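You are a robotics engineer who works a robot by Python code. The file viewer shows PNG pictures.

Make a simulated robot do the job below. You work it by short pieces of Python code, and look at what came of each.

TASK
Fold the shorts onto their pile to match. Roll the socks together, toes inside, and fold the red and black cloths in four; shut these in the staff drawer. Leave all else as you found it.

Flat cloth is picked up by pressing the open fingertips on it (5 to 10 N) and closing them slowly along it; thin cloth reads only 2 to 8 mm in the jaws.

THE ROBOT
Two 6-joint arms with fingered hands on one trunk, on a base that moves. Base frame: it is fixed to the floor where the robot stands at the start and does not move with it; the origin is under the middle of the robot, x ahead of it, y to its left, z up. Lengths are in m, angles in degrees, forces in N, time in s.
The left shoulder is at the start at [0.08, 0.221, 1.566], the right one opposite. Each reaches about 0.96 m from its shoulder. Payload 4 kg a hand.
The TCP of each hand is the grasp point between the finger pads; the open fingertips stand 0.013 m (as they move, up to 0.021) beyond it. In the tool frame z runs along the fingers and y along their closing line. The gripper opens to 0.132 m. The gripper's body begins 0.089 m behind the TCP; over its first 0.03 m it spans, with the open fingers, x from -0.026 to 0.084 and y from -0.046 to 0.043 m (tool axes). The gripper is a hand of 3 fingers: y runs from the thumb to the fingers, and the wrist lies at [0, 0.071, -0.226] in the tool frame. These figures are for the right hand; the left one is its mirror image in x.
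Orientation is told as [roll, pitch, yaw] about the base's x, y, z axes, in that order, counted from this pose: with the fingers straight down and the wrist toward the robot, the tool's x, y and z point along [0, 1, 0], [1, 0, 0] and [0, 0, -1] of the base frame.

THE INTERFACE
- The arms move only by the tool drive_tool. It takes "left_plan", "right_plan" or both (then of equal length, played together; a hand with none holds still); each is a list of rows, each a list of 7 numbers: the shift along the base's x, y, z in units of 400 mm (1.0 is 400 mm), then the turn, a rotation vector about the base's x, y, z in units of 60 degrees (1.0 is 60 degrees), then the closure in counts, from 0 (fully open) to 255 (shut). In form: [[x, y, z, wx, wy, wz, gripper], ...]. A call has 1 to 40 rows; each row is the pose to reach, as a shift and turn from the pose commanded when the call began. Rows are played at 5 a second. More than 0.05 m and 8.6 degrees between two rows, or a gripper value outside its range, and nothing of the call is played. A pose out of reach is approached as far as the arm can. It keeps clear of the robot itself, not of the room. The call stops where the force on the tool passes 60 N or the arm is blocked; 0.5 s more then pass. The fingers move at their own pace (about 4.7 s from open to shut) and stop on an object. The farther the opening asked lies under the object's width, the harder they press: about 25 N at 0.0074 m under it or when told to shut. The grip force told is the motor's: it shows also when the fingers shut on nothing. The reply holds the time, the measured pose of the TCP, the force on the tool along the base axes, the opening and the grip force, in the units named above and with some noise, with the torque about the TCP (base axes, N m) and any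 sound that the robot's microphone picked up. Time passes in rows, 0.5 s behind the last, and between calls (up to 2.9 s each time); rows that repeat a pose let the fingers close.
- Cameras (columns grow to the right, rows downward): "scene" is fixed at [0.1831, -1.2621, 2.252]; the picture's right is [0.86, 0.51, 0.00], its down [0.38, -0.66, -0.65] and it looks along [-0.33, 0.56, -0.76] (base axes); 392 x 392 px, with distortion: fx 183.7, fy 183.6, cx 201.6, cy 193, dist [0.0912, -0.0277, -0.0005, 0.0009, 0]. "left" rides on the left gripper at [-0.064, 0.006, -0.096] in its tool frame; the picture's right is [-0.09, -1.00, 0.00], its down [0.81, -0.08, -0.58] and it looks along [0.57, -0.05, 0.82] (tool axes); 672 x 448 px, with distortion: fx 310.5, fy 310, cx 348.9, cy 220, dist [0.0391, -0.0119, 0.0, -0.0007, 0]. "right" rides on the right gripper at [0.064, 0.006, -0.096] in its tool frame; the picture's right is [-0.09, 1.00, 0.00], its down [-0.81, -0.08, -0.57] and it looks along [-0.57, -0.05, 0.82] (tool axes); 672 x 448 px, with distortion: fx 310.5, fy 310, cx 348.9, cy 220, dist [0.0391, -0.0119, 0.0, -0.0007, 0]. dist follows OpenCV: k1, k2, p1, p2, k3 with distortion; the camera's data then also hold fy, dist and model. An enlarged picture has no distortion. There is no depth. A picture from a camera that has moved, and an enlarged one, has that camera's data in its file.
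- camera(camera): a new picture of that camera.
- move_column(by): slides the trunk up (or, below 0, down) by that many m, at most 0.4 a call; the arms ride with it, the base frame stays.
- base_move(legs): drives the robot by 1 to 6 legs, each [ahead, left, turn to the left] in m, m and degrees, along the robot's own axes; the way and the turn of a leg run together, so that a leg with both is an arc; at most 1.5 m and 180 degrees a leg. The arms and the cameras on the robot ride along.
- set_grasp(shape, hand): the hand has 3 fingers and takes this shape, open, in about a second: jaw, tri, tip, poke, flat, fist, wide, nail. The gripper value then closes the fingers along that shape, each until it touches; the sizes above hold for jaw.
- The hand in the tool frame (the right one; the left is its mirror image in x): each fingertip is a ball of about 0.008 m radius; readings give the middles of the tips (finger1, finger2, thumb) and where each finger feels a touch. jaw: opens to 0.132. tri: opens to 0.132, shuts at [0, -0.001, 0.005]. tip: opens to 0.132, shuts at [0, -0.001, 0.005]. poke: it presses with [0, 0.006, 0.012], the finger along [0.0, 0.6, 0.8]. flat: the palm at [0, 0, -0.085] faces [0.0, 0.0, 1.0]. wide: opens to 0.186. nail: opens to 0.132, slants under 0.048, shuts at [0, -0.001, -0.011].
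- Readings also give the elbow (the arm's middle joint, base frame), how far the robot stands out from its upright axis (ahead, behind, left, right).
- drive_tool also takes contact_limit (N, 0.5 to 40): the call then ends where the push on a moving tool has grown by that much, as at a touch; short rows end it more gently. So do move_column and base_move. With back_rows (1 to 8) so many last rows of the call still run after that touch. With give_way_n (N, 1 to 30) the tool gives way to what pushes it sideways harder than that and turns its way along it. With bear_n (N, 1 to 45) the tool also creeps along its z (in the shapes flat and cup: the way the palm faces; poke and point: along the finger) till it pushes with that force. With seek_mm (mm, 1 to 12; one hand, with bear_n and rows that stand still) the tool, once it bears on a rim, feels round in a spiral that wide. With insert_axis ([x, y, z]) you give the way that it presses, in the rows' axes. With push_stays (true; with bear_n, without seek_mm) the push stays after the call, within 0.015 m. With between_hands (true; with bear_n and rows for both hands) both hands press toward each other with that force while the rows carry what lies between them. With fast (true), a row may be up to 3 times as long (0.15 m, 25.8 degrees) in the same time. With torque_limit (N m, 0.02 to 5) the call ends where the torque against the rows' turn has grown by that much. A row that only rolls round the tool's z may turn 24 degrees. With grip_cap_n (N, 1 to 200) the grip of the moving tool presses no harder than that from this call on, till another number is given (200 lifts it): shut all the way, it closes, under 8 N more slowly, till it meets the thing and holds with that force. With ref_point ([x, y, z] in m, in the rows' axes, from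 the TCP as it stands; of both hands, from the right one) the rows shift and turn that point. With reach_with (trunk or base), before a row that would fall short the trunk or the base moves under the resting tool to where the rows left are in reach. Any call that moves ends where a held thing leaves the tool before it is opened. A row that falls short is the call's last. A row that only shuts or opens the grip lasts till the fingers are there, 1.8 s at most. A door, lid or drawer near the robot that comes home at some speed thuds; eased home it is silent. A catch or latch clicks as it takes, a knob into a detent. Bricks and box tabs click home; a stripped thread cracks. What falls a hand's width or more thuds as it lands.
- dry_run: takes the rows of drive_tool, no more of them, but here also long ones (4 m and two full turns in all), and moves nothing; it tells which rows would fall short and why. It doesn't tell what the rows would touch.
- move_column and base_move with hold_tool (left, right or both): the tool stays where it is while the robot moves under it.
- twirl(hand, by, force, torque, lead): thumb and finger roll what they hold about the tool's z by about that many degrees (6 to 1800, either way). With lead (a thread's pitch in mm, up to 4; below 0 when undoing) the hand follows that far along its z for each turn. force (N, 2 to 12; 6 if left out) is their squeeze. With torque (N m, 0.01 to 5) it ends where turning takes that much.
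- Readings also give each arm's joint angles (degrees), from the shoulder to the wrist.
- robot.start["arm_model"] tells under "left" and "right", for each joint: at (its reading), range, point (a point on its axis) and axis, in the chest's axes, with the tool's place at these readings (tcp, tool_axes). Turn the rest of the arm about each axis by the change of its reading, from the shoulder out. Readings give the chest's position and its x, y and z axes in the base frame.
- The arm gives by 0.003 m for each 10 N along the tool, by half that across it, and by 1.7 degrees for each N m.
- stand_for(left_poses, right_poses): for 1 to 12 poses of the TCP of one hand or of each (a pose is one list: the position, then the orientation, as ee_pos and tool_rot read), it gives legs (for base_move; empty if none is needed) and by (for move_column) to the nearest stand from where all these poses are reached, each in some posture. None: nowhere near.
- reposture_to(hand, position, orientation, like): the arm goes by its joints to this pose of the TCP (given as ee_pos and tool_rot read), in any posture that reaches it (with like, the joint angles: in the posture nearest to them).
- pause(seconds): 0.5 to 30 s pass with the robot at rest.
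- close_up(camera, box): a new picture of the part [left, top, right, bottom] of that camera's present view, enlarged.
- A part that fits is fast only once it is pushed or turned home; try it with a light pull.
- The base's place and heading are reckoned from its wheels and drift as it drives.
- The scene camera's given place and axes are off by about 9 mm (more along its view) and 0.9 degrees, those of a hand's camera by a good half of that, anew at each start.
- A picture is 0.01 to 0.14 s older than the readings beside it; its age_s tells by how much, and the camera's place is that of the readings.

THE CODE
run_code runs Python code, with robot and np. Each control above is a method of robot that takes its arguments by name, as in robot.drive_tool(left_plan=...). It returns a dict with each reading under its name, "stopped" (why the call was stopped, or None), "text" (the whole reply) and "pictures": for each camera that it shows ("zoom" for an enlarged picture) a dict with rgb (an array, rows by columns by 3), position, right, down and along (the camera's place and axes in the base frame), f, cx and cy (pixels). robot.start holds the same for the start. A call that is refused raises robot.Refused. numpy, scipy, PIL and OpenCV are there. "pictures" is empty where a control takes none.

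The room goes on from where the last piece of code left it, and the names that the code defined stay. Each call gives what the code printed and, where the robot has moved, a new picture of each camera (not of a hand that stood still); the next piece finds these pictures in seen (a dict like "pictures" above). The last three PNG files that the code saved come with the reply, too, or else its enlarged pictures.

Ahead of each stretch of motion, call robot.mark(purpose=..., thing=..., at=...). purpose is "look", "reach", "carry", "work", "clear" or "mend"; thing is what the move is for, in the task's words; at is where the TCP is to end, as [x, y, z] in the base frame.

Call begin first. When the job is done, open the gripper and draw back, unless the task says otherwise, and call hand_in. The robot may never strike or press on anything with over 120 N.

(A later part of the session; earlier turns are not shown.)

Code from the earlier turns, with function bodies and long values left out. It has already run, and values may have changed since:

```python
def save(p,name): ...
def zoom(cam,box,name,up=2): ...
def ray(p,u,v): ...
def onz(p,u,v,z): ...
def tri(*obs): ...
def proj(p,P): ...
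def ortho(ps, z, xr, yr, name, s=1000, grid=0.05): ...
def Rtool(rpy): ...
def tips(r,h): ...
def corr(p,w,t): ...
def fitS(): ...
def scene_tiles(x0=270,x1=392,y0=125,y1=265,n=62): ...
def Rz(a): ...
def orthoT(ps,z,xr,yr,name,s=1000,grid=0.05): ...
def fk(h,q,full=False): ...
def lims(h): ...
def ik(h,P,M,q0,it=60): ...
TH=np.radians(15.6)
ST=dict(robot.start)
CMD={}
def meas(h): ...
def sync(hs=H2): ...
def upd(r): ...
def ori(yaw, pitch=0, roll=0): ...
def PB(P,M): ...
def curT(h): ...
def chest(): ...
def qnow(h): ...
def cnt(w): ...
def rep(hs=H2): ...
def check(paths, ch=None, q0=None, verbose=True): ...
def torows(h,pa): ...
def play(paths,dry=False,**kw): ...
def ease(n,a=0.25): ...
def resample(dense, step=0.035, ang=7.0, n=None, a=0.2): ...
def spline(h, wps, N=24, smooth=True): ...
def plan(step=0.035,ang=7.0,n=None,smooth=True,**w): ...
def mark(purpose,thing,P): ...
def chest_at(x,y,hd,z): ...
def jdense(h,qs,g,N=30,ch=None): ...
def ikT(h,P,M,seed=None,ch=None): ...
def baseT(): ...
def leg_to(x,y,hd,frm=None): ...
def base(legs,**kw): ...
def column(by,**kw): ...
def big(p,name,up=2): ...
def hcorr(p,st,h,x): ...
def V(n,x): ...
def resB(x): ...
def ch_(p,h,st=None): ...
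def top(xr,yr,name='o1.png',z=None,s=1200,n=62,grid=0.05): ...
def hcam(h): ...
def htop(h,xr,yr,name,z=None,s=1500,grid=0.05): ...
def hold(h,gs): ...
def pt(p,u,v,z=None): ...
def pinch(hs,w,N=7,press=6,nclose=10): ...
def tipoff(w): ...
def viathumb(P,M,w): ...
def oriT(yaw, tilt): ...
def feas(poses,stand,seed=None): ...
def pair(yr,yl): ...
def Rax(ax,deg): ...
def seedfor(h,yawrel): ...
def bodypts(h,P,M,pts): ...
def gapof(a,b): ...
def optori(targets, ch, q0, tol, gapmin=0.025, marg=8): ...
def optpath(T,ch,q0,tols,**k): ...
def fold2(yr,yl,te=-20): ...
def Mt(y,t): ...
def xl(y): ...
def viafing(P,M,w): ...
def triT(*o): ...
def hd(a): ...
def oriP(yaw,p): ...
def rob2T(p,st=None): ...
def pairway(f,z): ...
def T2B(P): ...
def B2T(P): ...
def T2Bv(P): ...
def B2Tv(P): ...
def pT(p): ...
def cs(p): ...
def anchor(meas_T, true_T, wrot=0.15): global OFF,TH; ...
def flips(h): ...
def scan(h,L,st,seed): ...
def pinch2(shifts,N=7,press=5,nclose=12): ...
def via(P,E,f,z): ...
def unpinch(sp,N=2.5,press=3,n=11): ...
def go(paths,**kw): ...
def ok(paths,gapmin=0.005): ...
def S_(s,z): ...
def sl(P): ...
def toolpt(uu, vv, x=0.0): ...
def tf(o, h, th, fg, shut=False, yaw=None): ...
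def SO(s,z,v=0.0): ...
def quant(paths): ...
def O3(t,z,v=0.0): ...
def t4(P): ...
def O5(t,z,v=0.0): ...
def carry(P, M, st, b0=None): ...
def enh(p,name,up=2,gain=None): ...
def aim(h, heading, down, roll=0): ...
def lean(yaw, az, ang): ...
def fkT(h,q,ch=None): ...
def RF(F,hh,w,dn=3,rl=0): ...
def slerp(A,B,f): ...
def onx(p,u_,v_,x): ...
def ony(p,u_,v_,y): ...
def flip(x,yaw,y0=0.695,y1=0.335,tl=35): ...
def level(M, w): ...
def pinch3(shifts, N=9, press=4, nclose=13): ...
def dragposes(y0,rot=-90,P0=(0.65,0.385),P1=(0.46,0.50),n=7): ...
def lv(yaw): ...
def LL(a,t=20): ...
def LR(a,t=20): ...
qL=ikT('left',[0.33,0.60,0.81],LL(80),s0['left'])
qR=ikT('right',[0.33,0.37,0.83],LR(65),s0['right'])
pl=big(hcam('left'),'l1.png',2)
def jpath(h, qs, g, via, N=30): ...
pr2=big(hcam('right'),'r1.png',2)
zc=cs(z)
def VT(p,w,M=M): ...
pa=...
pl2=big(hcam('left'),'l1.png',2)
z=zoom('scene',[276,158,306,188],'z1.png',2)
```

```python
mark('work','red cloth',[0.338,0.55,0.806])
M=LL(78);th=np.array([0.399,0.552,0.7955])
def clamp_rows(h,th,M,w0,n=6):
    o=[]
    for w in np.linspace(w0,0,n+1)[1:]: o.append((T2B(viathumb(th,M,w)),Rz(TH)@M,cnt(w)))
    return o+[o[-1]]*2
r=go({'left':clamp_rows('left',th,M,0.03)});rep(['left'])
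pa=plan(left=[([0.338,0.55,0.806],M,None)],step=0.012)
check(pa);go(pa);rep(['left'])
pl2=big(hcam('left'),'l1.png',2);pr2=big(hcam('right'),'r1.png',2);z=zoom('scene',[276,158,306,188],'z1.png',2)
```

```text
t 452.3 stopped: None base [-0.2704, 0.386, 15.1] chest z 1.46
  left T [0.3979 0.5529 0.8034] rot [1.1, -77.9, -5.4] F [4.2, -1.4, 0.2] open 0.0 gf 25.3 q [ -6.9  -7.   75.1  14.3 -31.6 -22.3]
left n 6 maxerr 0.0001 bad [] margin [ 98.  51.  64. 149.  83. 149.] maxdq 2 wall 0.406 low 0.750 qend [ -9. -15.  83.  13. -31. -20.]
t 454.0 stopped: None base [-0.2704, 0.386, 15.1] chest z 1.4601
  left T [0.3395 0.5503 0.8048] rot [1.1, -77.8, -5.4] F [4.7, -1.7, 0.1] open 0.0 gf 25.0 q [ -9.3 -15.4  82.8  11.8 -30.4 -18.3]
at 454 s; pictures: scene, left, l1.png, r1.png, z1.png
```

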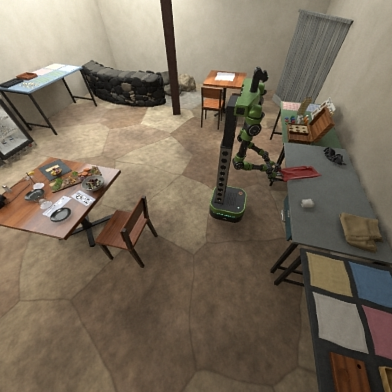

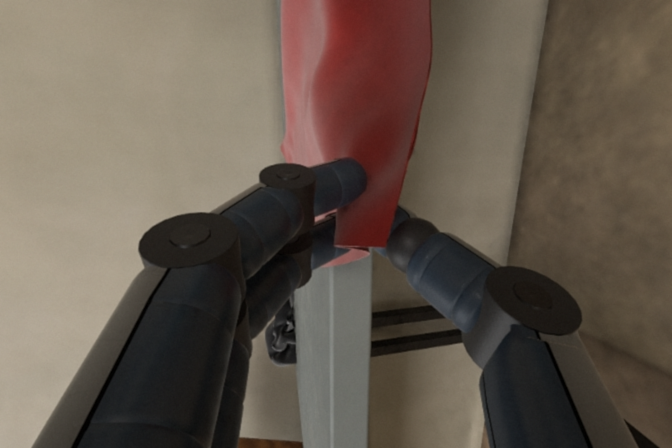

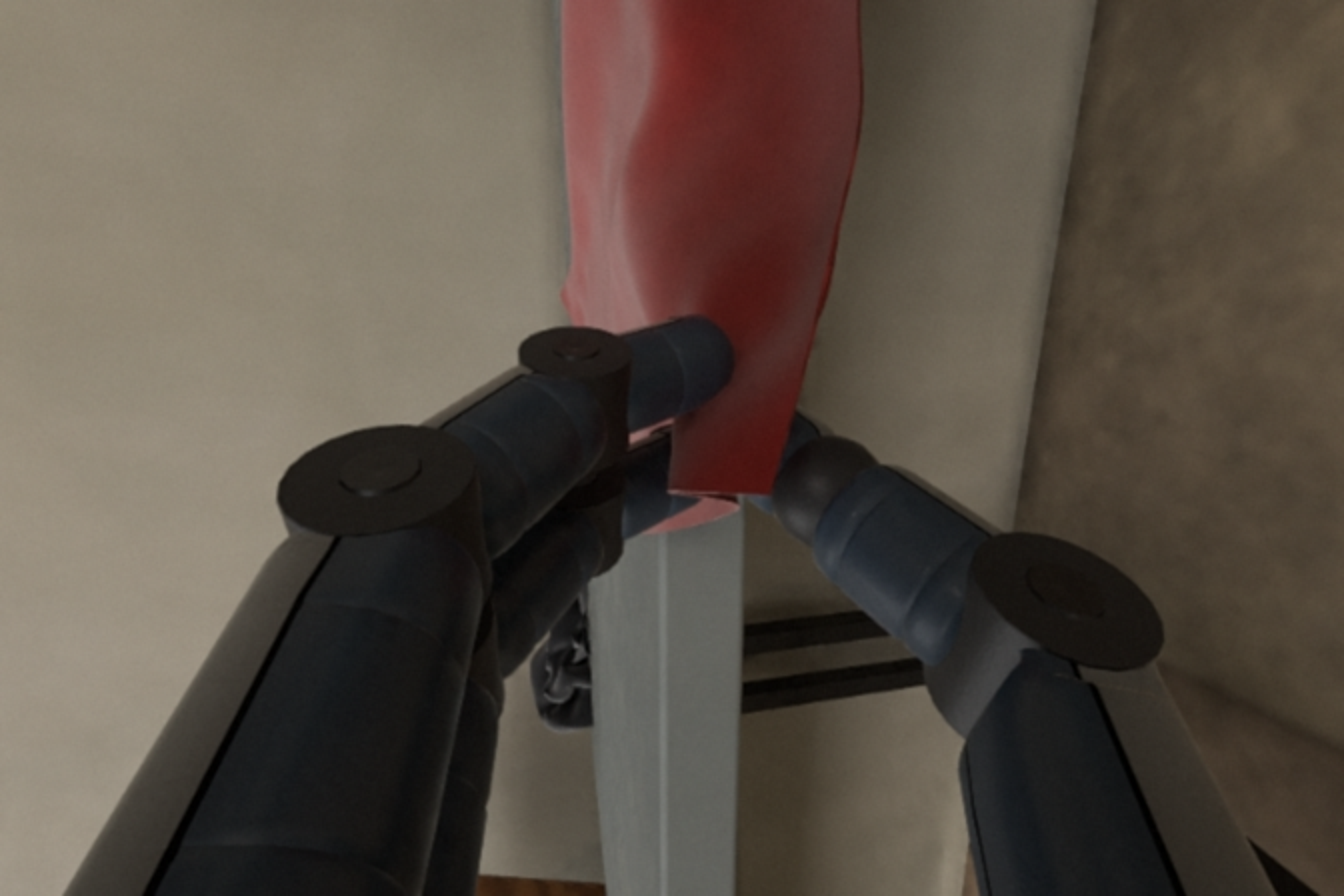

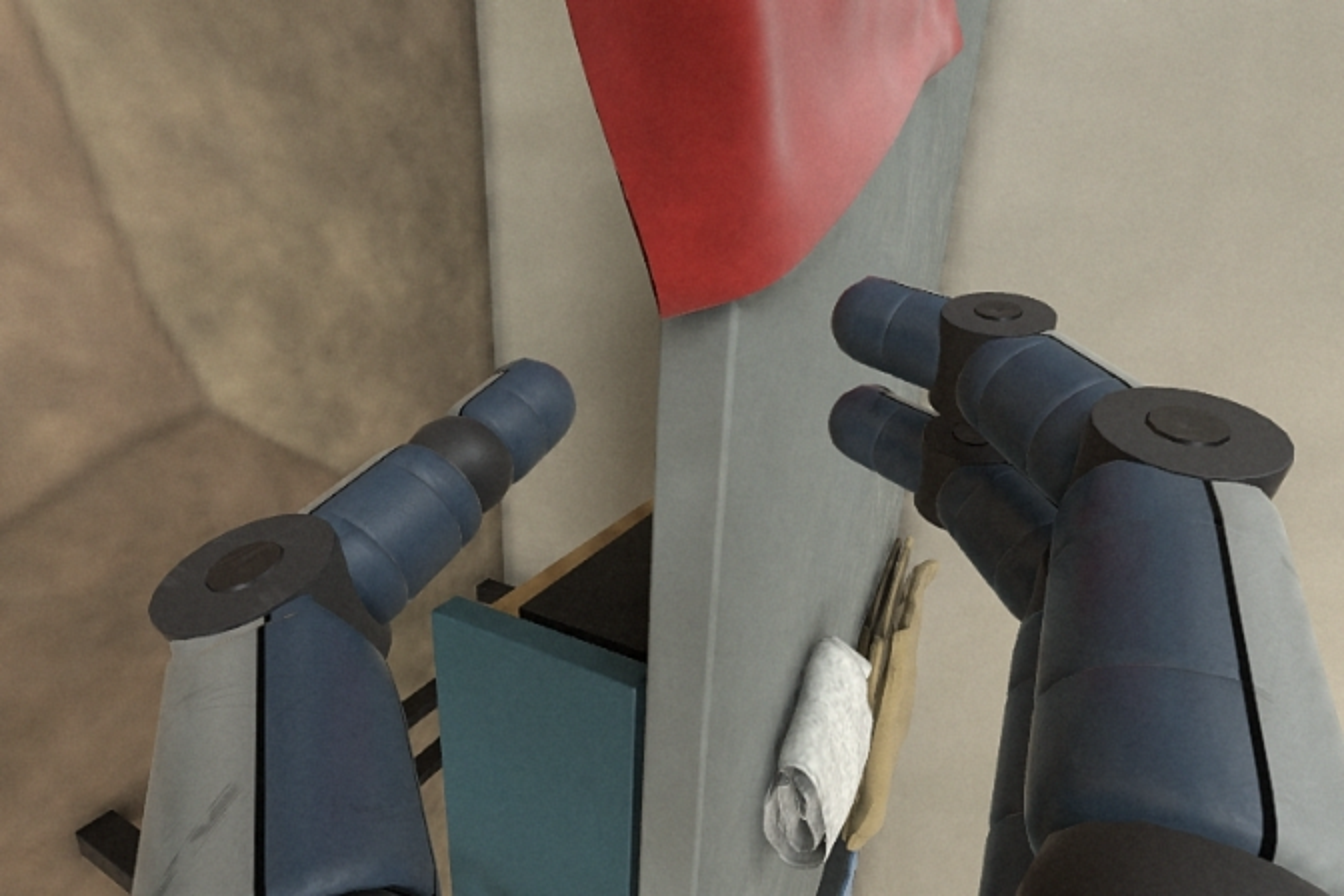

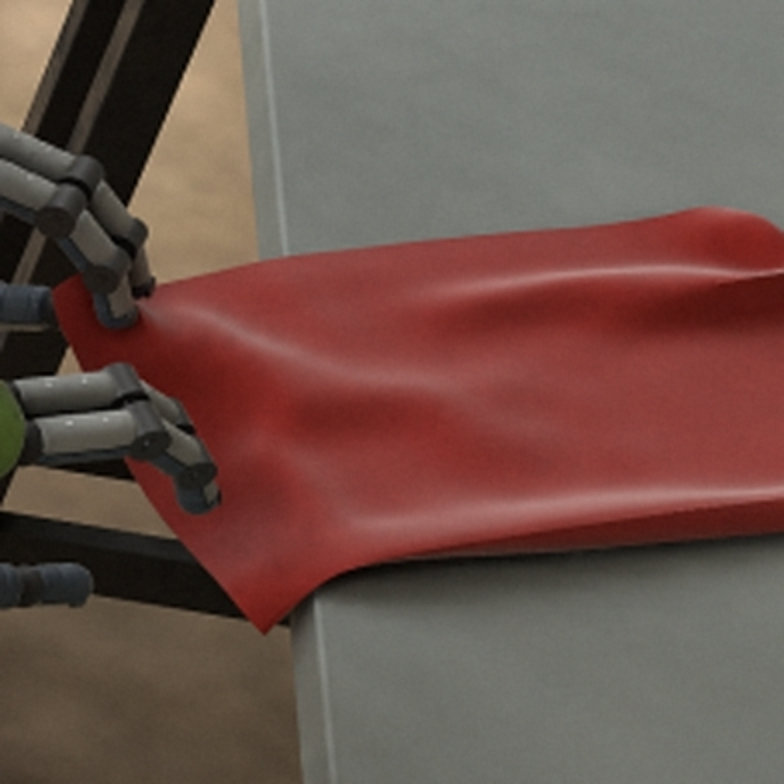

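```python
zc=cs(z)
print('fold corner',triT((pr2,662,318),(zc,264,633)))
print('end edge',triT((pr2,600,120),(zc,205,560)), 'cross',triT((pr2,737,301),(zc,318,590)))
```

```text
fold corner (array([0.4021, 0.3759, 0.7816]), [0.0015, 0.0015])
end edge (array([0.3844, 0.4301, 0.7693]), [0.0012, 0.0012]) cross (array([0.4169, 0.383 , 0.8024]), [0.0028, 0.0028])
at 454 s; pictures: none, as the robot has not moved
```

```python
mark('reach','red cloth',[0.403,0.396,0.803])
M=LR(76)
def VT(p,w,M): return (viathumb(np.array(p,float),M,w),M,cnt(w))
pa=quant(plan(right=[VT([0.362,0.385,0.755],0.062,M),VT([0.408,0.397,0.750],0.066,M),VT([0.407,0.397,0.766],0.054,M),VT([0.402,0.397,0.782],0.04,M),VT([0.404,0.397,0.7945],0.028,M)],step=0.011))
check({**pa,'left':[(CMD['left'][0],CMD['left'][1],0)]*len(pa['right'])});go(pa);rep(['right']);print(B2T(tips(ST,'right')).round(4))
pr2=big(hcam('right'),'r1.png',2);z=zoom('scene',[276,158,306,188],'z1.png',2)
```

```text
right n 15 maxerr 0.0001 bad [] margin [ 86.  52.  55. 163.  62. 171.] maxdq 4 wall 0.429 low 0.738 qend [-20.  -3.  75.   0. -36.  -1.]
left n 15 maxerr 0.0001 bad [] margin [ 98.  51.  64. 151.  85. 153.] maxdq 0 wall 0.355 low 0.751 qend [ -9. -15.  83.  13. -30. -19.]
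 arm gap 0.072
t 457.7 stopped: None base [-0.2704, 0.3861, 15.1] chest z 1.4601
  right T [0.4069 0.3984 0.8165] rot [0.0, -76.0, 35.3] F [0.5, 0.7, 0.0] open 0.0289 gf 0.1 q [-20.3  -3.4  75.2   0.  -35.7   0. ]
[[0.4103 0.4124 0.8355]
 [0.419  0.3896 0.833 ]
 [0.4048 0.3974 0.7981]]
at 458 s; pictures: scene, right, r1.png, z1.png
```

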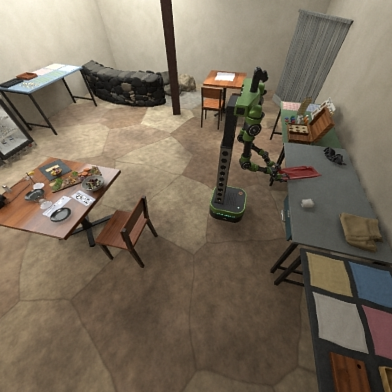

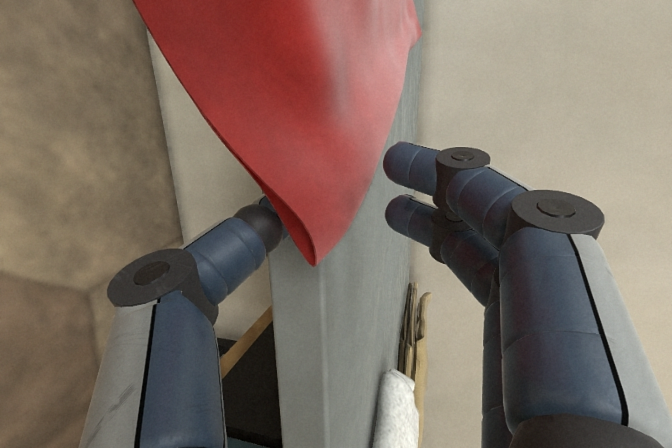

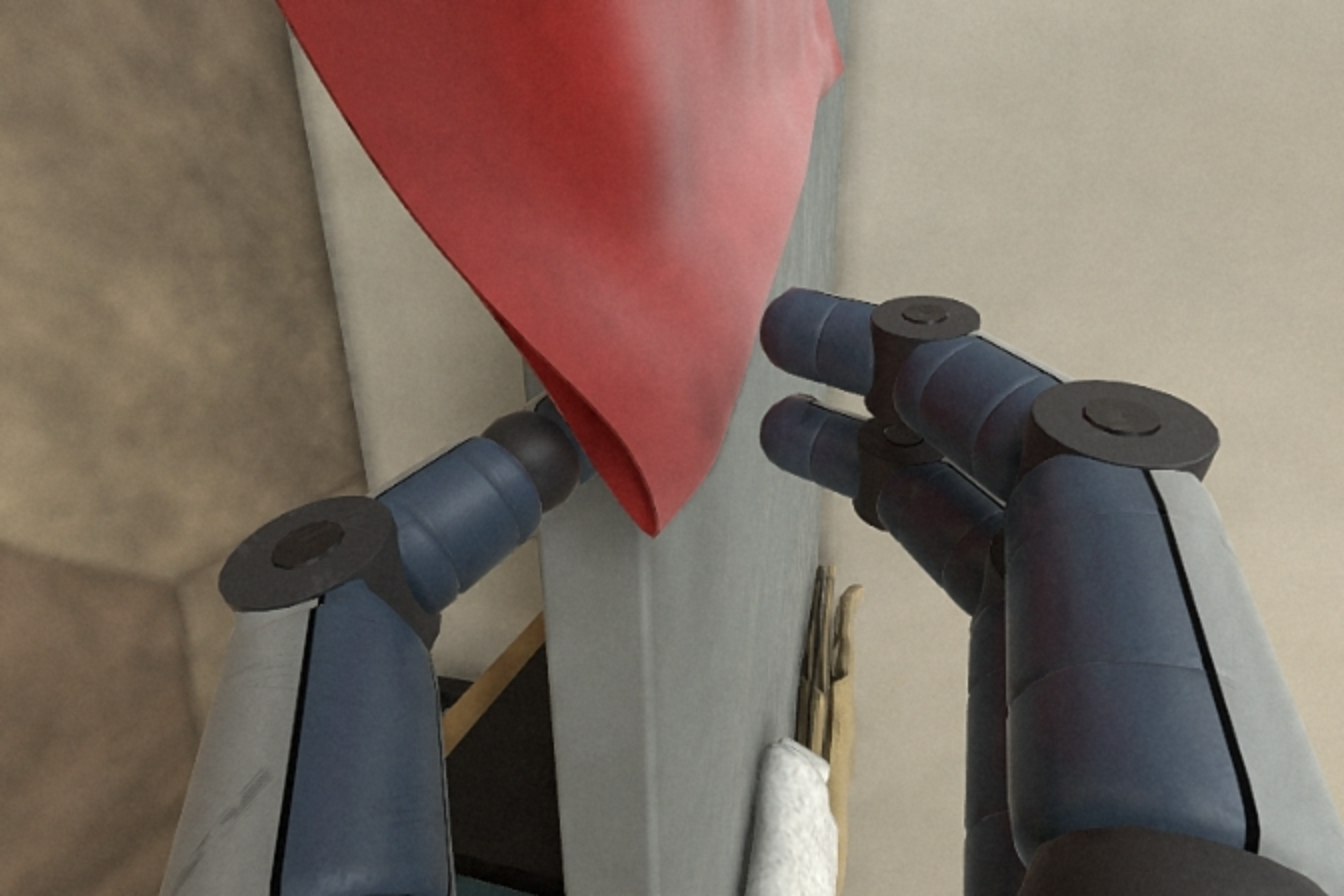

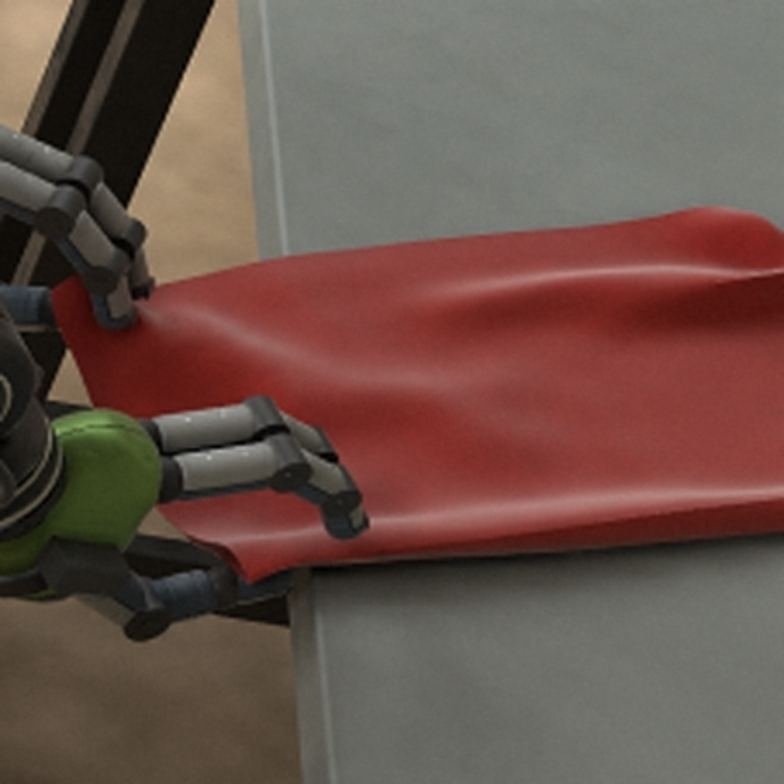

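```python
M=LR(76)
r=go({'right':clamp_rows('right',np.array([0.404,0.397,0.7955]),M,0.028)});rep(['right'])
mark('work','red cloth',[0.39,0.42,1.22])
L=[([0.352,0.548,0.87],LL(78),None),([0.385,0.53,1.03],LL(78),None),([0.39,0.508,1.17],LL(83),None),([0.385,0.503,1.22],LL(85),None)]
R=[([0.398,0.39,0.87],LR(77),None),([0.392,0.365,1.03],LR(78),None),([0.39,0.342,1.17],LR(83),None),([0.385,0.337,1.22],LR(85),None)]
pa=plan(left=L,right=R,step=0.03)
check(pa);go(pa);rep(['left','right'])
z=zoom('scene',[270,140,325,195],'z1.png',2)
```

```text
t 460.5 stopped: None base [-0.2704, 0.386, 15.1] chest z 1.4601
  right T [0.4036 0.397  0.8051] rot [-0.2, -76.1, 35.5] F [0.5, 0.5, 3.7] open 0.0 gf 25.1 q [-20.3  -3.1  72.6  -0.1 -33.3   0. ]
left n 17 maxerr 0.0000 bad [] margin [ 91.  49.   7. 152.  23. 153.] maxdq 5 wall 0.407 low 0.762 qend [-16.  -2. 140.   2. -92.  -2.]
right n 17 maxerr 0.0000 bad [] margin [ 87.  55.   7. 156.  22. 164.] maxdq 6 wall 0.418 low 0.762 qend [-10.  -3. 140.   8. -93.  -7.]
 arm gap 0.069
t 464.5 stopped: None base [-0.2704, 0.386, 15.1] chest z 1.4601
  left T [0.386  0.5028 1.2182] rot [0.2, -84.8, -4.5] F [4.3, -0.9, 0.3] open 0.0 gf 25.5 q [-16.8  -2.5 139.9   1.8 -92.6  -1.8]
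  right T [0.3863 0.3374 1.2194] rot [0.4, -85.0, 35.0] F [0.3, 0.6, -0.1] open 0.0 gf 25.2 q [ -9.8  -3.3 140.8   7.5 -92.8  -7.1]
at 465 s; pictures: scene, right, left, z1.png
```

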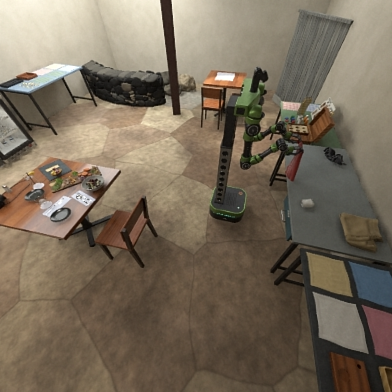

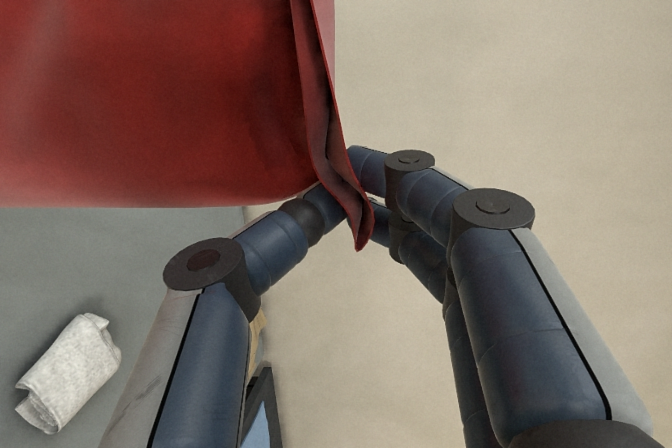

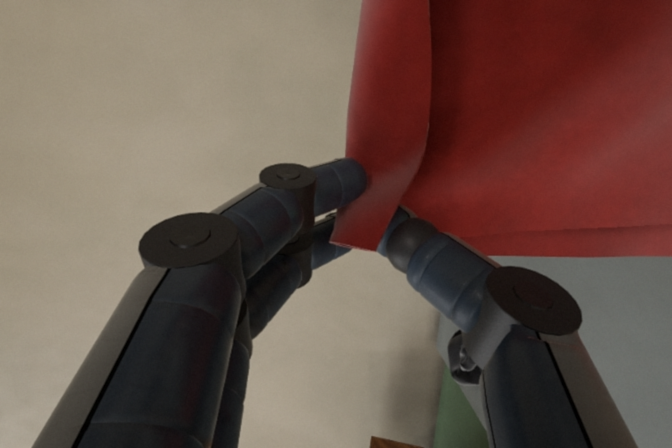

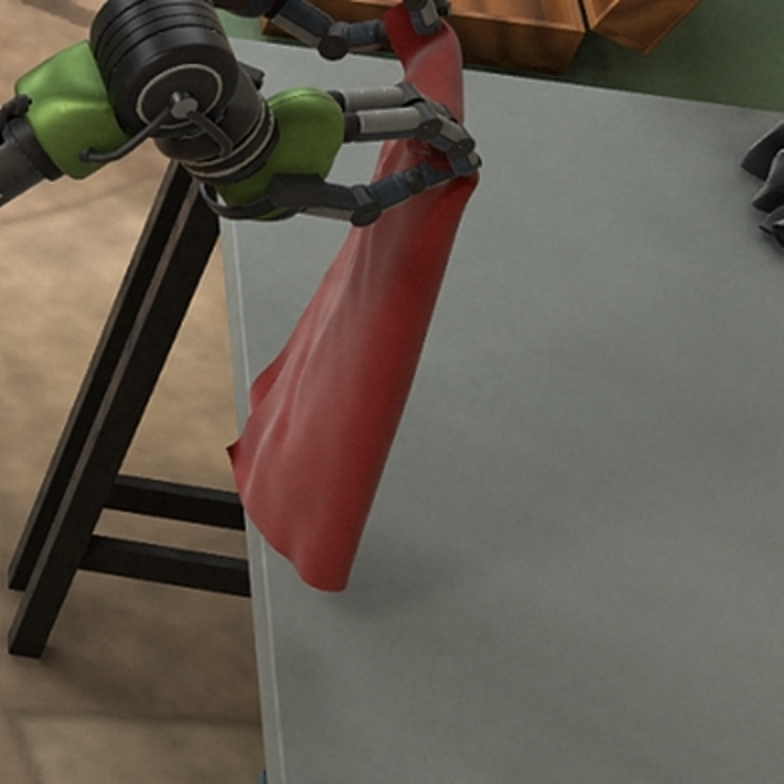

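```python
z=zoom('scene',[280,160,304,184],'z1.png',2)
z2=zoom('left',[372,0,672,300],'z2.png',2)
z3=zoom('right',[0,0,330,220],'z3.png',2)
```

```text
at 466 s; pictures: z1.png, z2.png, z3.png
```

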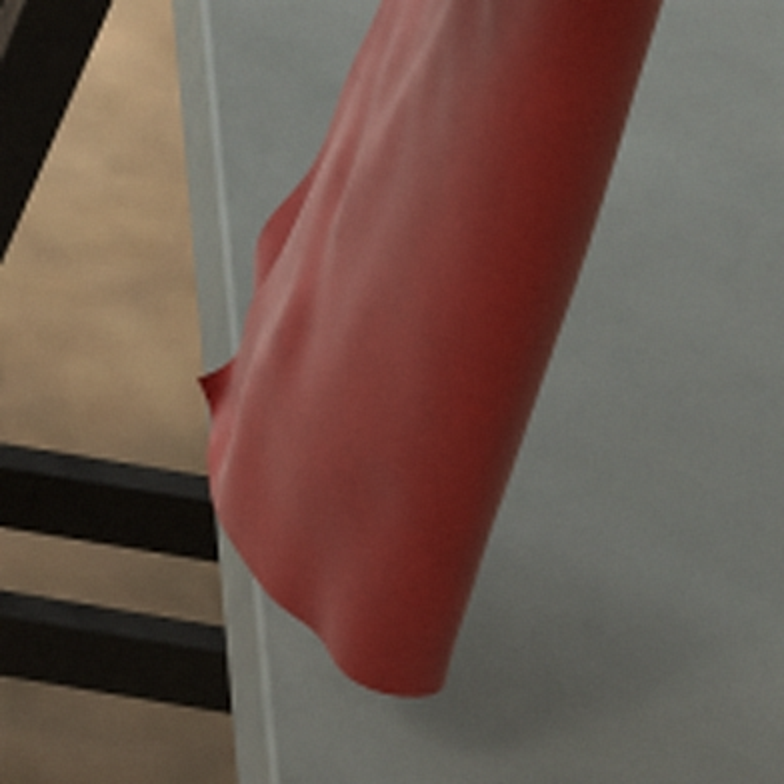

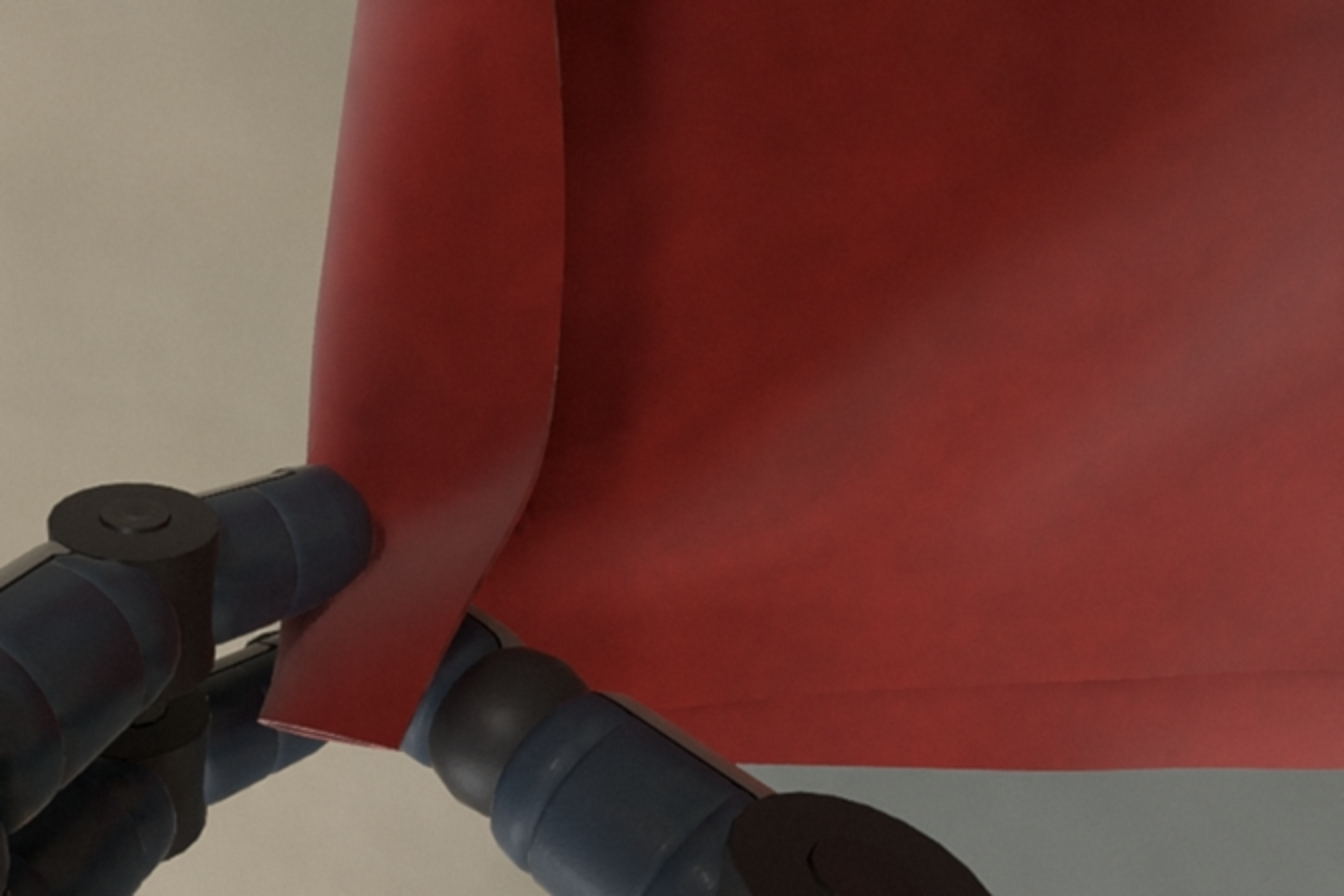

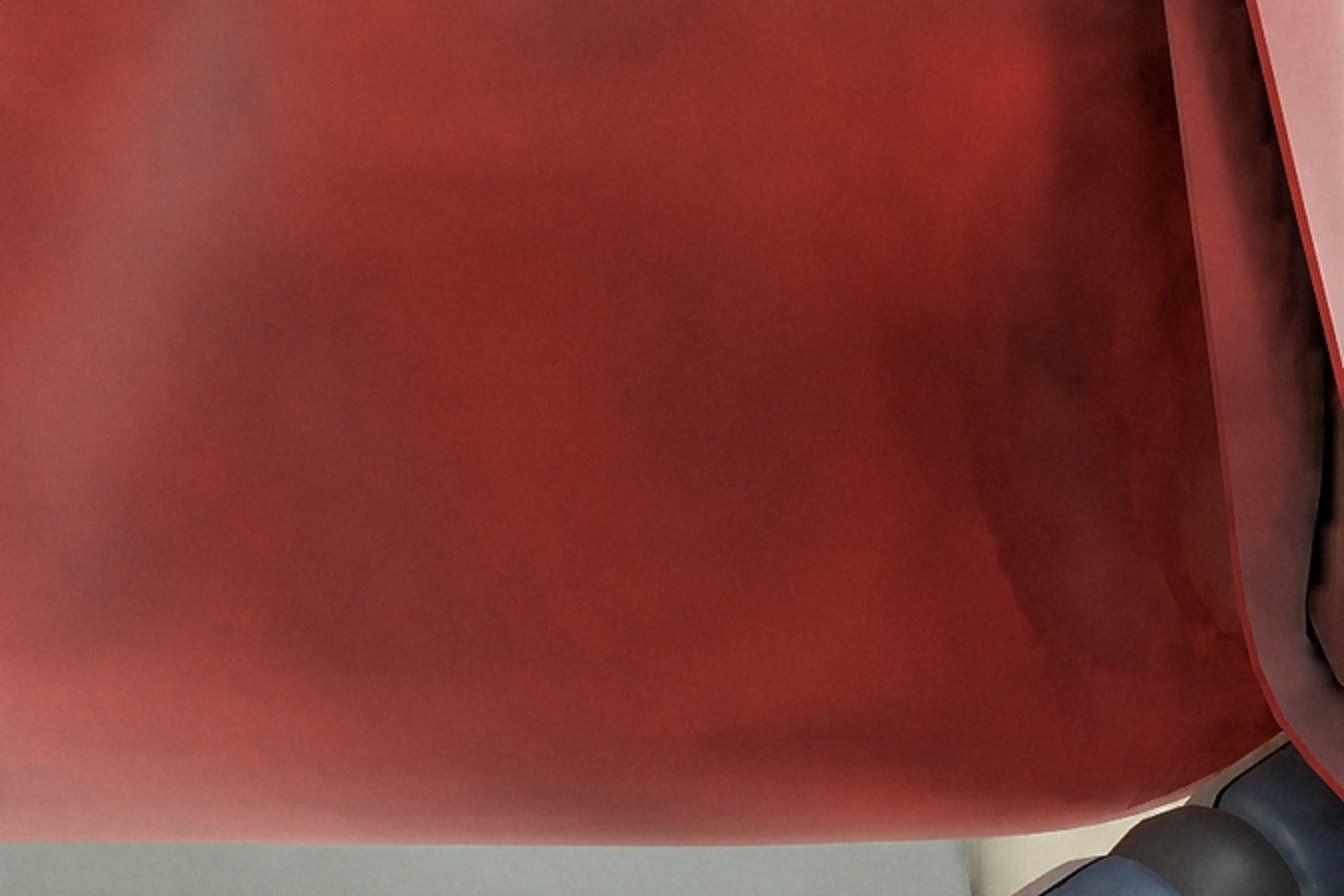

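```python
zc=cs(z)
for uv in [(198,378),(258,245),(255,290),(315,165)]: print(uv,[ony(zc,*uv,y) for y in (0.50,0.53)])
print('fold',[ony(zc,410,697,y) for y in (0.31,0.33)],B2T(zc['position']))
b=baseT()
for x,zz,a in [(0.33,1.20,90),(0.32,1.18,95),(0.32,1.15,90),(0.32,1.13,85),(0.32,1.13,80),(0.30,1.13,90)]:
    print(x,zz,a,scan('left',[([x,0.503,zz],LL(a))],(*b,1.46),qnow('left')),scan('right',[([x,0.337,zz],LR(a))],(*b,1.46),qnow('right')))
```

```text
(198, 378) [array([0.3924, 0.5   , 0.8297]), array([0.4019, 0.53  , 0.8054])]
(258, 245) [array([0.3922, 0.5   , 0.8904]), array([0.4016, 0.53  , 0.8672])]
(255, 290) [array([0.3976, 0.5   , 0.8713]), array([0.4071, 0.53  , 0.8477])]
(315, 165) [array([0.3983, 0.5   , 0.927 ]), array([0.4078, 0.53  , 0.9044])]
fold [array([0.4364, 0.31  , 0.8682]), array([0.444 , 0.33  , 0.8506])] [-0.15921122 -1.25544455  2.25054073]
0.33 1.2 90 [2] [1]
0.32 1.18 95 [5] [4]
0.32 1.15 90 [7] [6]
0.32 1.13 85 [8] [7]
0.32 1.13 80 [7] [6]
0.3 1.13 90 [8] [7]
at 466 s; pictures: none, as the robot has not moved
```

```python
mark('look','red cloth',[0.515,0.44,1.225])
pa=plan(left=[([0.455,0.488,1.223],LL(85,35),None),([0.515,0.44,1.225],LL(85,52),None)],right=[([0.388,0.337,1.222],LR(85,12),None),([0.392,0.335,1.225],LR(85,4),None)],step=0.018)
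check(pa);go(pa);rep(['left','right'])
z=zoom('scene',[282,150,318,186],'z1.png',2)
```

```text
left n 10 maxerr 0.0000 bad [] margin [ 92.  65.   9. 133.  21. 138.] maxdq 4 wall 0.530 low 1.020 qend [ -5.  23. 105.  31. -93. -34.]
right n 10 maxerr 0.0001 bad [] margin [ 86.  63.   6. 152.  20. 161.] maxdq 2 wall 0.409 low 1.019 qend [-21.  -1. 139. -12. -95.  11.]
 arm gap 0.074
t 468.1 stopped: None base [-0.2704, 0.386, 15.1] chest z 1.4601
  left T [0.5156 0.4402 1.2234] rot [-1.2, -84.8, -35.3] F [0.3, -2.1, 0.2] open 0.0 gf 24.9 q [ -5.4  22.9 106.3  30.6 -93.9 -34. ]
  right T [0.3937 0.3357 1.2244] rot [1.9, -85.0, 17.5] F [1.9, 1.9, -0.3] open 0.0 gf 25.2 q [-21.4  -1.3 139.8 -11.8 -94.6  11.3]
at 468 s; pictures: scene, right, left, z1.png
```

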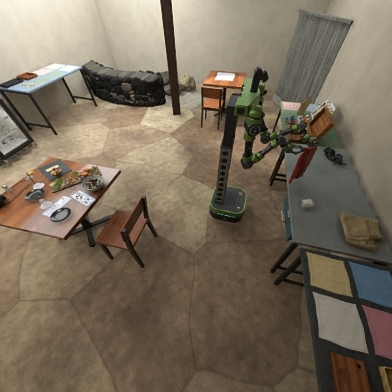

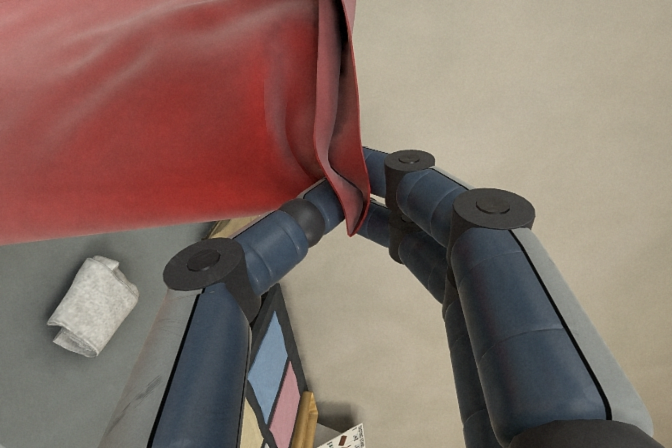

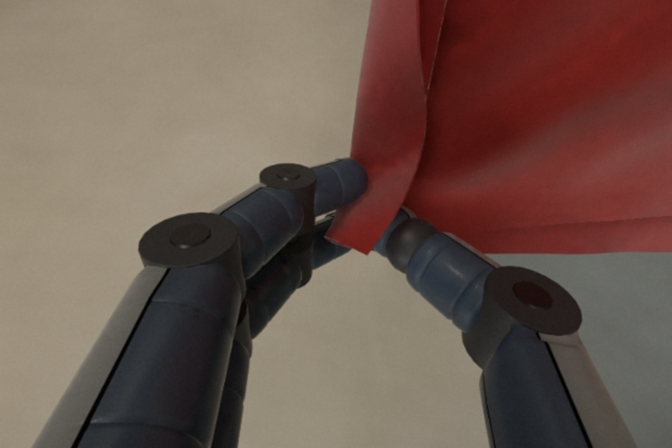

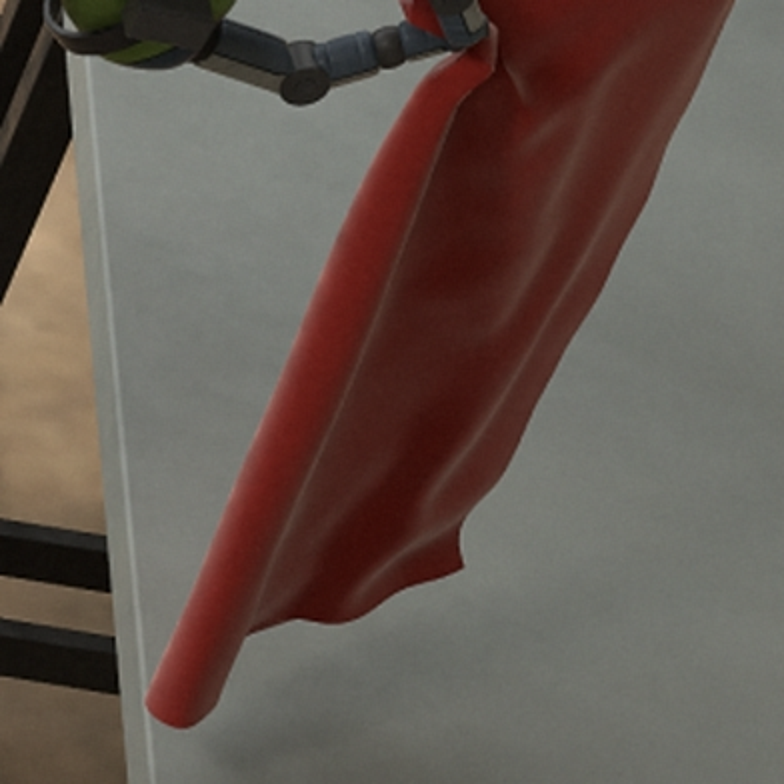

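```python
z=zoom('scene',[294,166,310,182],'z1.png',2);enh(z,'z2.png',2,gain=2.0)
```

```text
at 470 s; pictures: z1.png, z2.png
```

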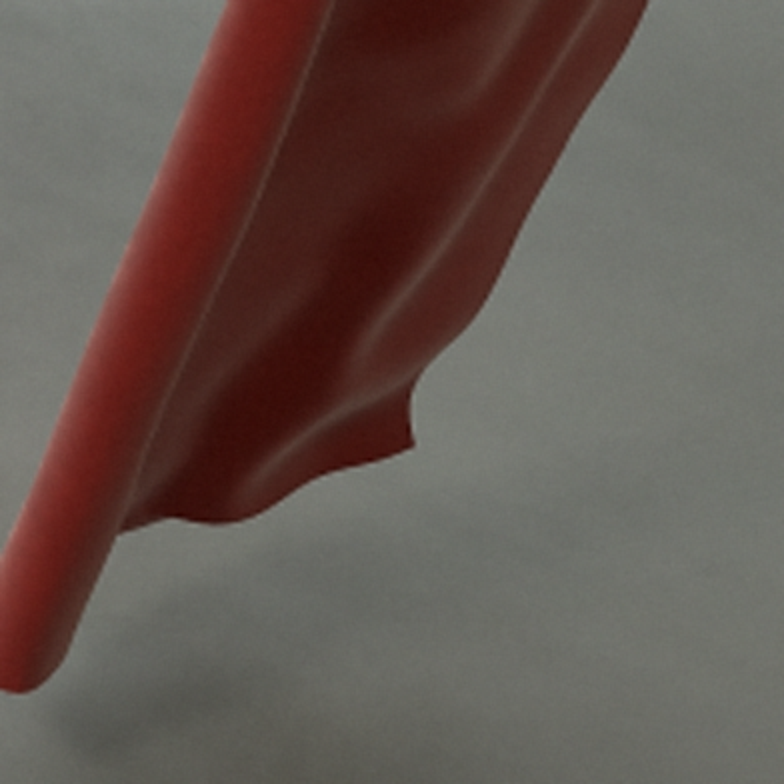

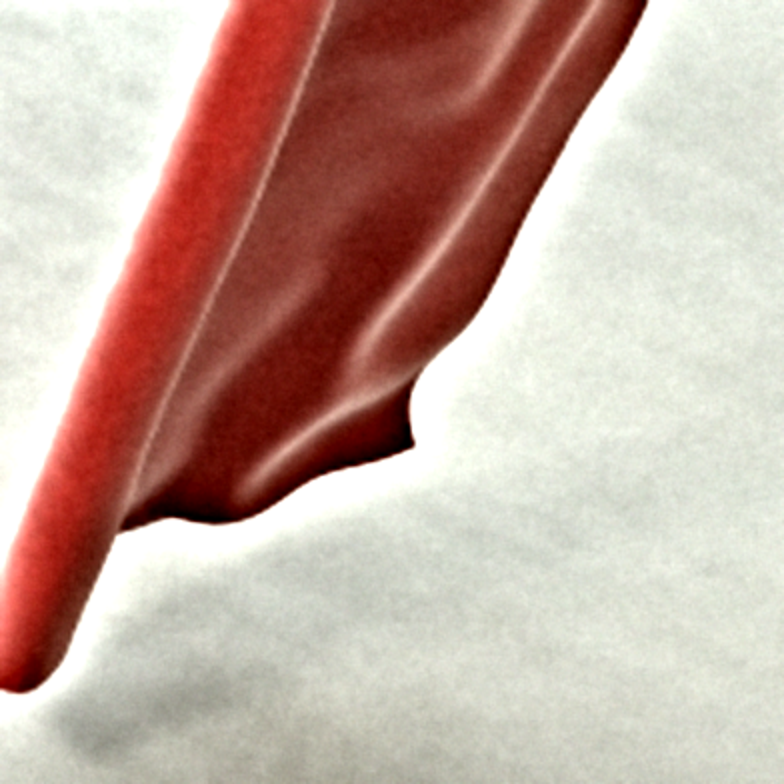

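```python
mark('work','red cloth',[0.55,0.42,1.075])
def both(L,yl=0.503,yr=0.337,t=20):
    return dict(left=[([x,yl,z_],LL(a,t),None) for x,z_,a in L],right=[([x,yr,z_],LR(a,t),None) for x,z_,a in L])
W=both([(0.35,1.20,88),(0.325,1.155,90),(0.335,1.12,86),(0.43,1.105,78),(0.55,1.072,70)])
W['left']=[([0.435,0.492,1.218],LL(86,34),None)]+W['left'];W['right']=[([0.375,0.336,1.218],LR(86,13),None)]+W['right']
pa=plan(**W,step=0.02)
check(pa);go(pa);rep(['left','right'])
z=zoom('scene',[278,150,322,194],'z1.png',2)
```

```text
left n 30 maxerr 0.0001 bad [] margin [ 86.  44.   4. 134.  21. 139.] maxdq 5 wall 0.566 low 1.018 qend [-11.  17.  97.   4. -84.  -8.]
right n 30 maxerr 0.0001 bad [] margin [ 86.  43.   4. 153.  21. 160.] maxdq 5 wall 0.566 low 1.018 qend [ -7.  16.  98.   7. -85. -12.]
 arm gap 0.068
t 476.1 stopped: None base [-0.2704, 0.386, 15.1] chest z 1.4601
  left T [0.5514 0.5028 1.0704] rot [0.1, -70.1, -4.9] F [3.4, -1.8, -0.3] open 0.0 gf 25.0 q [-10.9  16.3  97.7   4.4 -84.1  -8.2]
  right T [0.552  0.3378 1.0714] rot [0.8, -70.0, 34.6] F [-0.2, 1.0, -0.2] open 0.0 gf 25.4 q [ -7.2  16.2  98.2   6.8 -84.9 -11.9]
at 476 s; pictures: scene, right, left, z1.png
```

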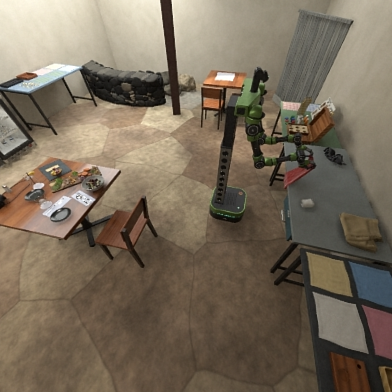

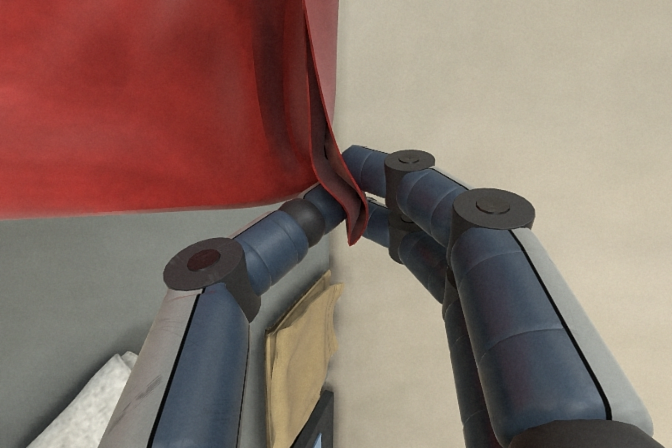

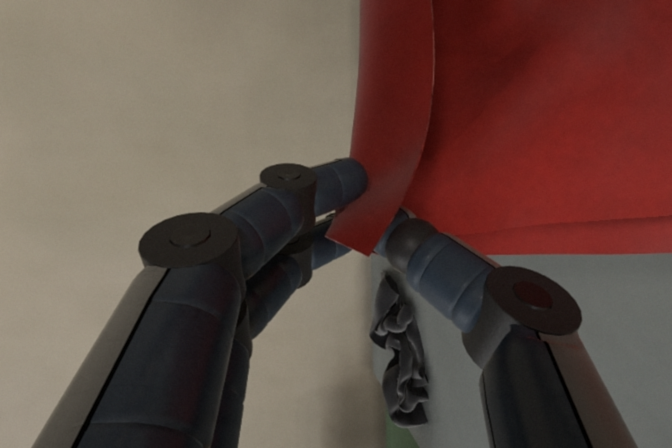

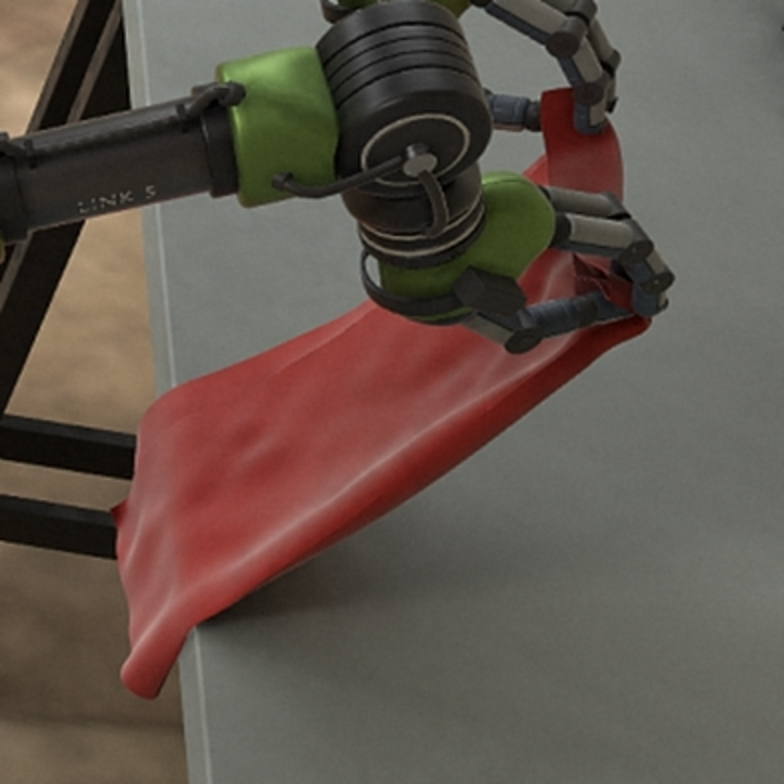

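```python
zc=cs(z)
print('cross',pt(zc,195,625,0.802),pt(zc,172,388,0.803))
print('fold end',[ony(zc,150,697,y) for y in (0.31,0.32,0.33)],'K4',[ony(zc,110,511,y) for y in (0.50,0.51,0.52)])
```

```text
cross [0.4175 0.3167 0.802 ] [0.4151 0.5325 0.803 ]
fold end [array([0.4105, 0.31  , 0.743 ]), array([0.4142, 0.32  , 0.7334]), array([0.4178, 0.33  , 0.7238])] K4 [array([0.4019, 0.5   , 0.7203]), array([0.405 , 0.51  , 0.7116]), array([0.4082, 0.52  , 0.7028])]
at 476 s; pictures: none, as the robot has not moved
```

```python
mark('work','red cloth',[0.68,0.42,0.985])
W=dict(left=[([0.628,0.503,1.035],LL(67),None),([0.686,0.503,0.985],LL(65),None)],right=[([0.62,0.337,1.035],LR(67),None),([0.674,0.337,0.985],LR(65),None)])
pa=plan(**W,step=0.018)
check(pa);go(pa);rep(['left','right'])
z=zoom('scene',[278,150,328,200],'z1.png',2)
```

```text
left n 11 maxerr 0.0000 bad [] margin [ 96.  82.  42. 159.  31. 159.] maxdq 7 wall 0.702 low 0.943 qend [ -9.  42.  44.   5. -61. -13.]
right n 11 maxerr 0.0000 bad [] margin [100.  83.  48. 157.  31. 156.] maxdq 6 wall 0.690 low 0.943 qend [ -6.  39.  50.   7. -64. -16.]
 arm gap 0.066
t 479.7 stopped: None base [-0.2704, 0.386, 15.1] chest z 1.4601
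  left T [0.6873 0.5026 0.9838] rot [0.0, -64.9, -4.8] F [3.2, -2.8, -0.1] open 0.0 gf 25.3 q [ -8.6  41.6  44.9   5.3 -61.9 -12.6]
  right T [0.6755 0.338  0.9842] rot [0.2, -65.1, 35.3] F [0.5, 2.0, 0.3] open 0.0 gf 25.1 q [ -6.1  38.1  51.1   6.7 -64.8 -15.9]
at 480 s; pictures: scene, right, left, z1.png
```

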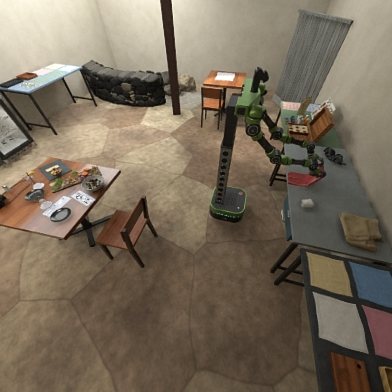

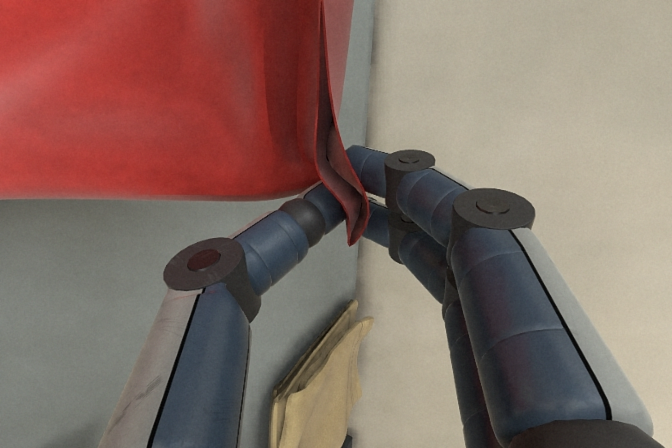

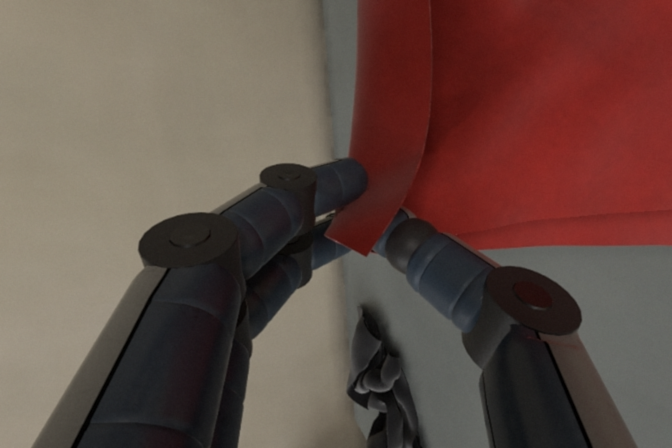

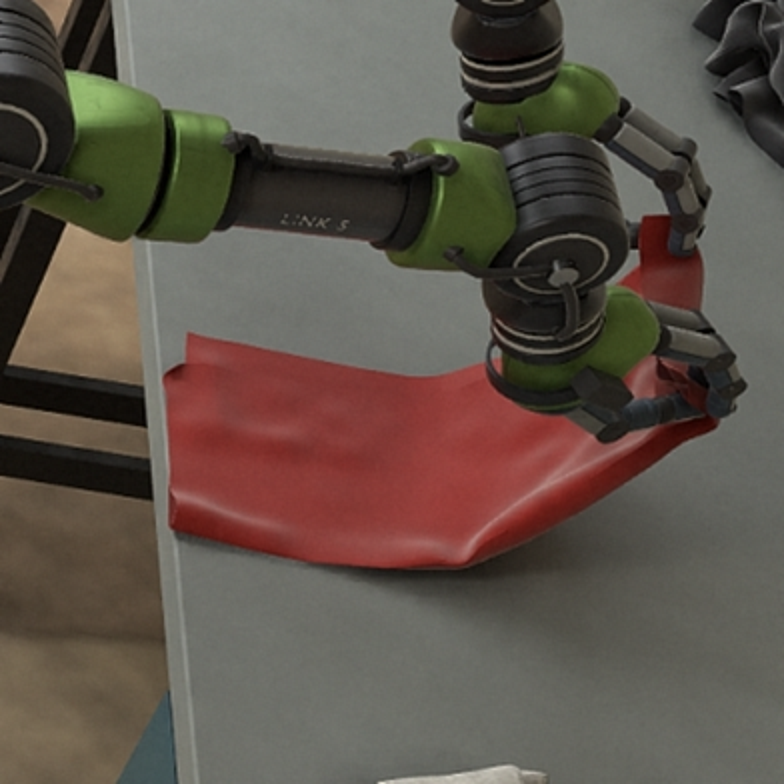

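```python
ps=top((0.36,0.76),(0.26,0.62),'o1.png',s=2400,grid=0.02)
```

```text
at 480 s; pictures: o1.png
```

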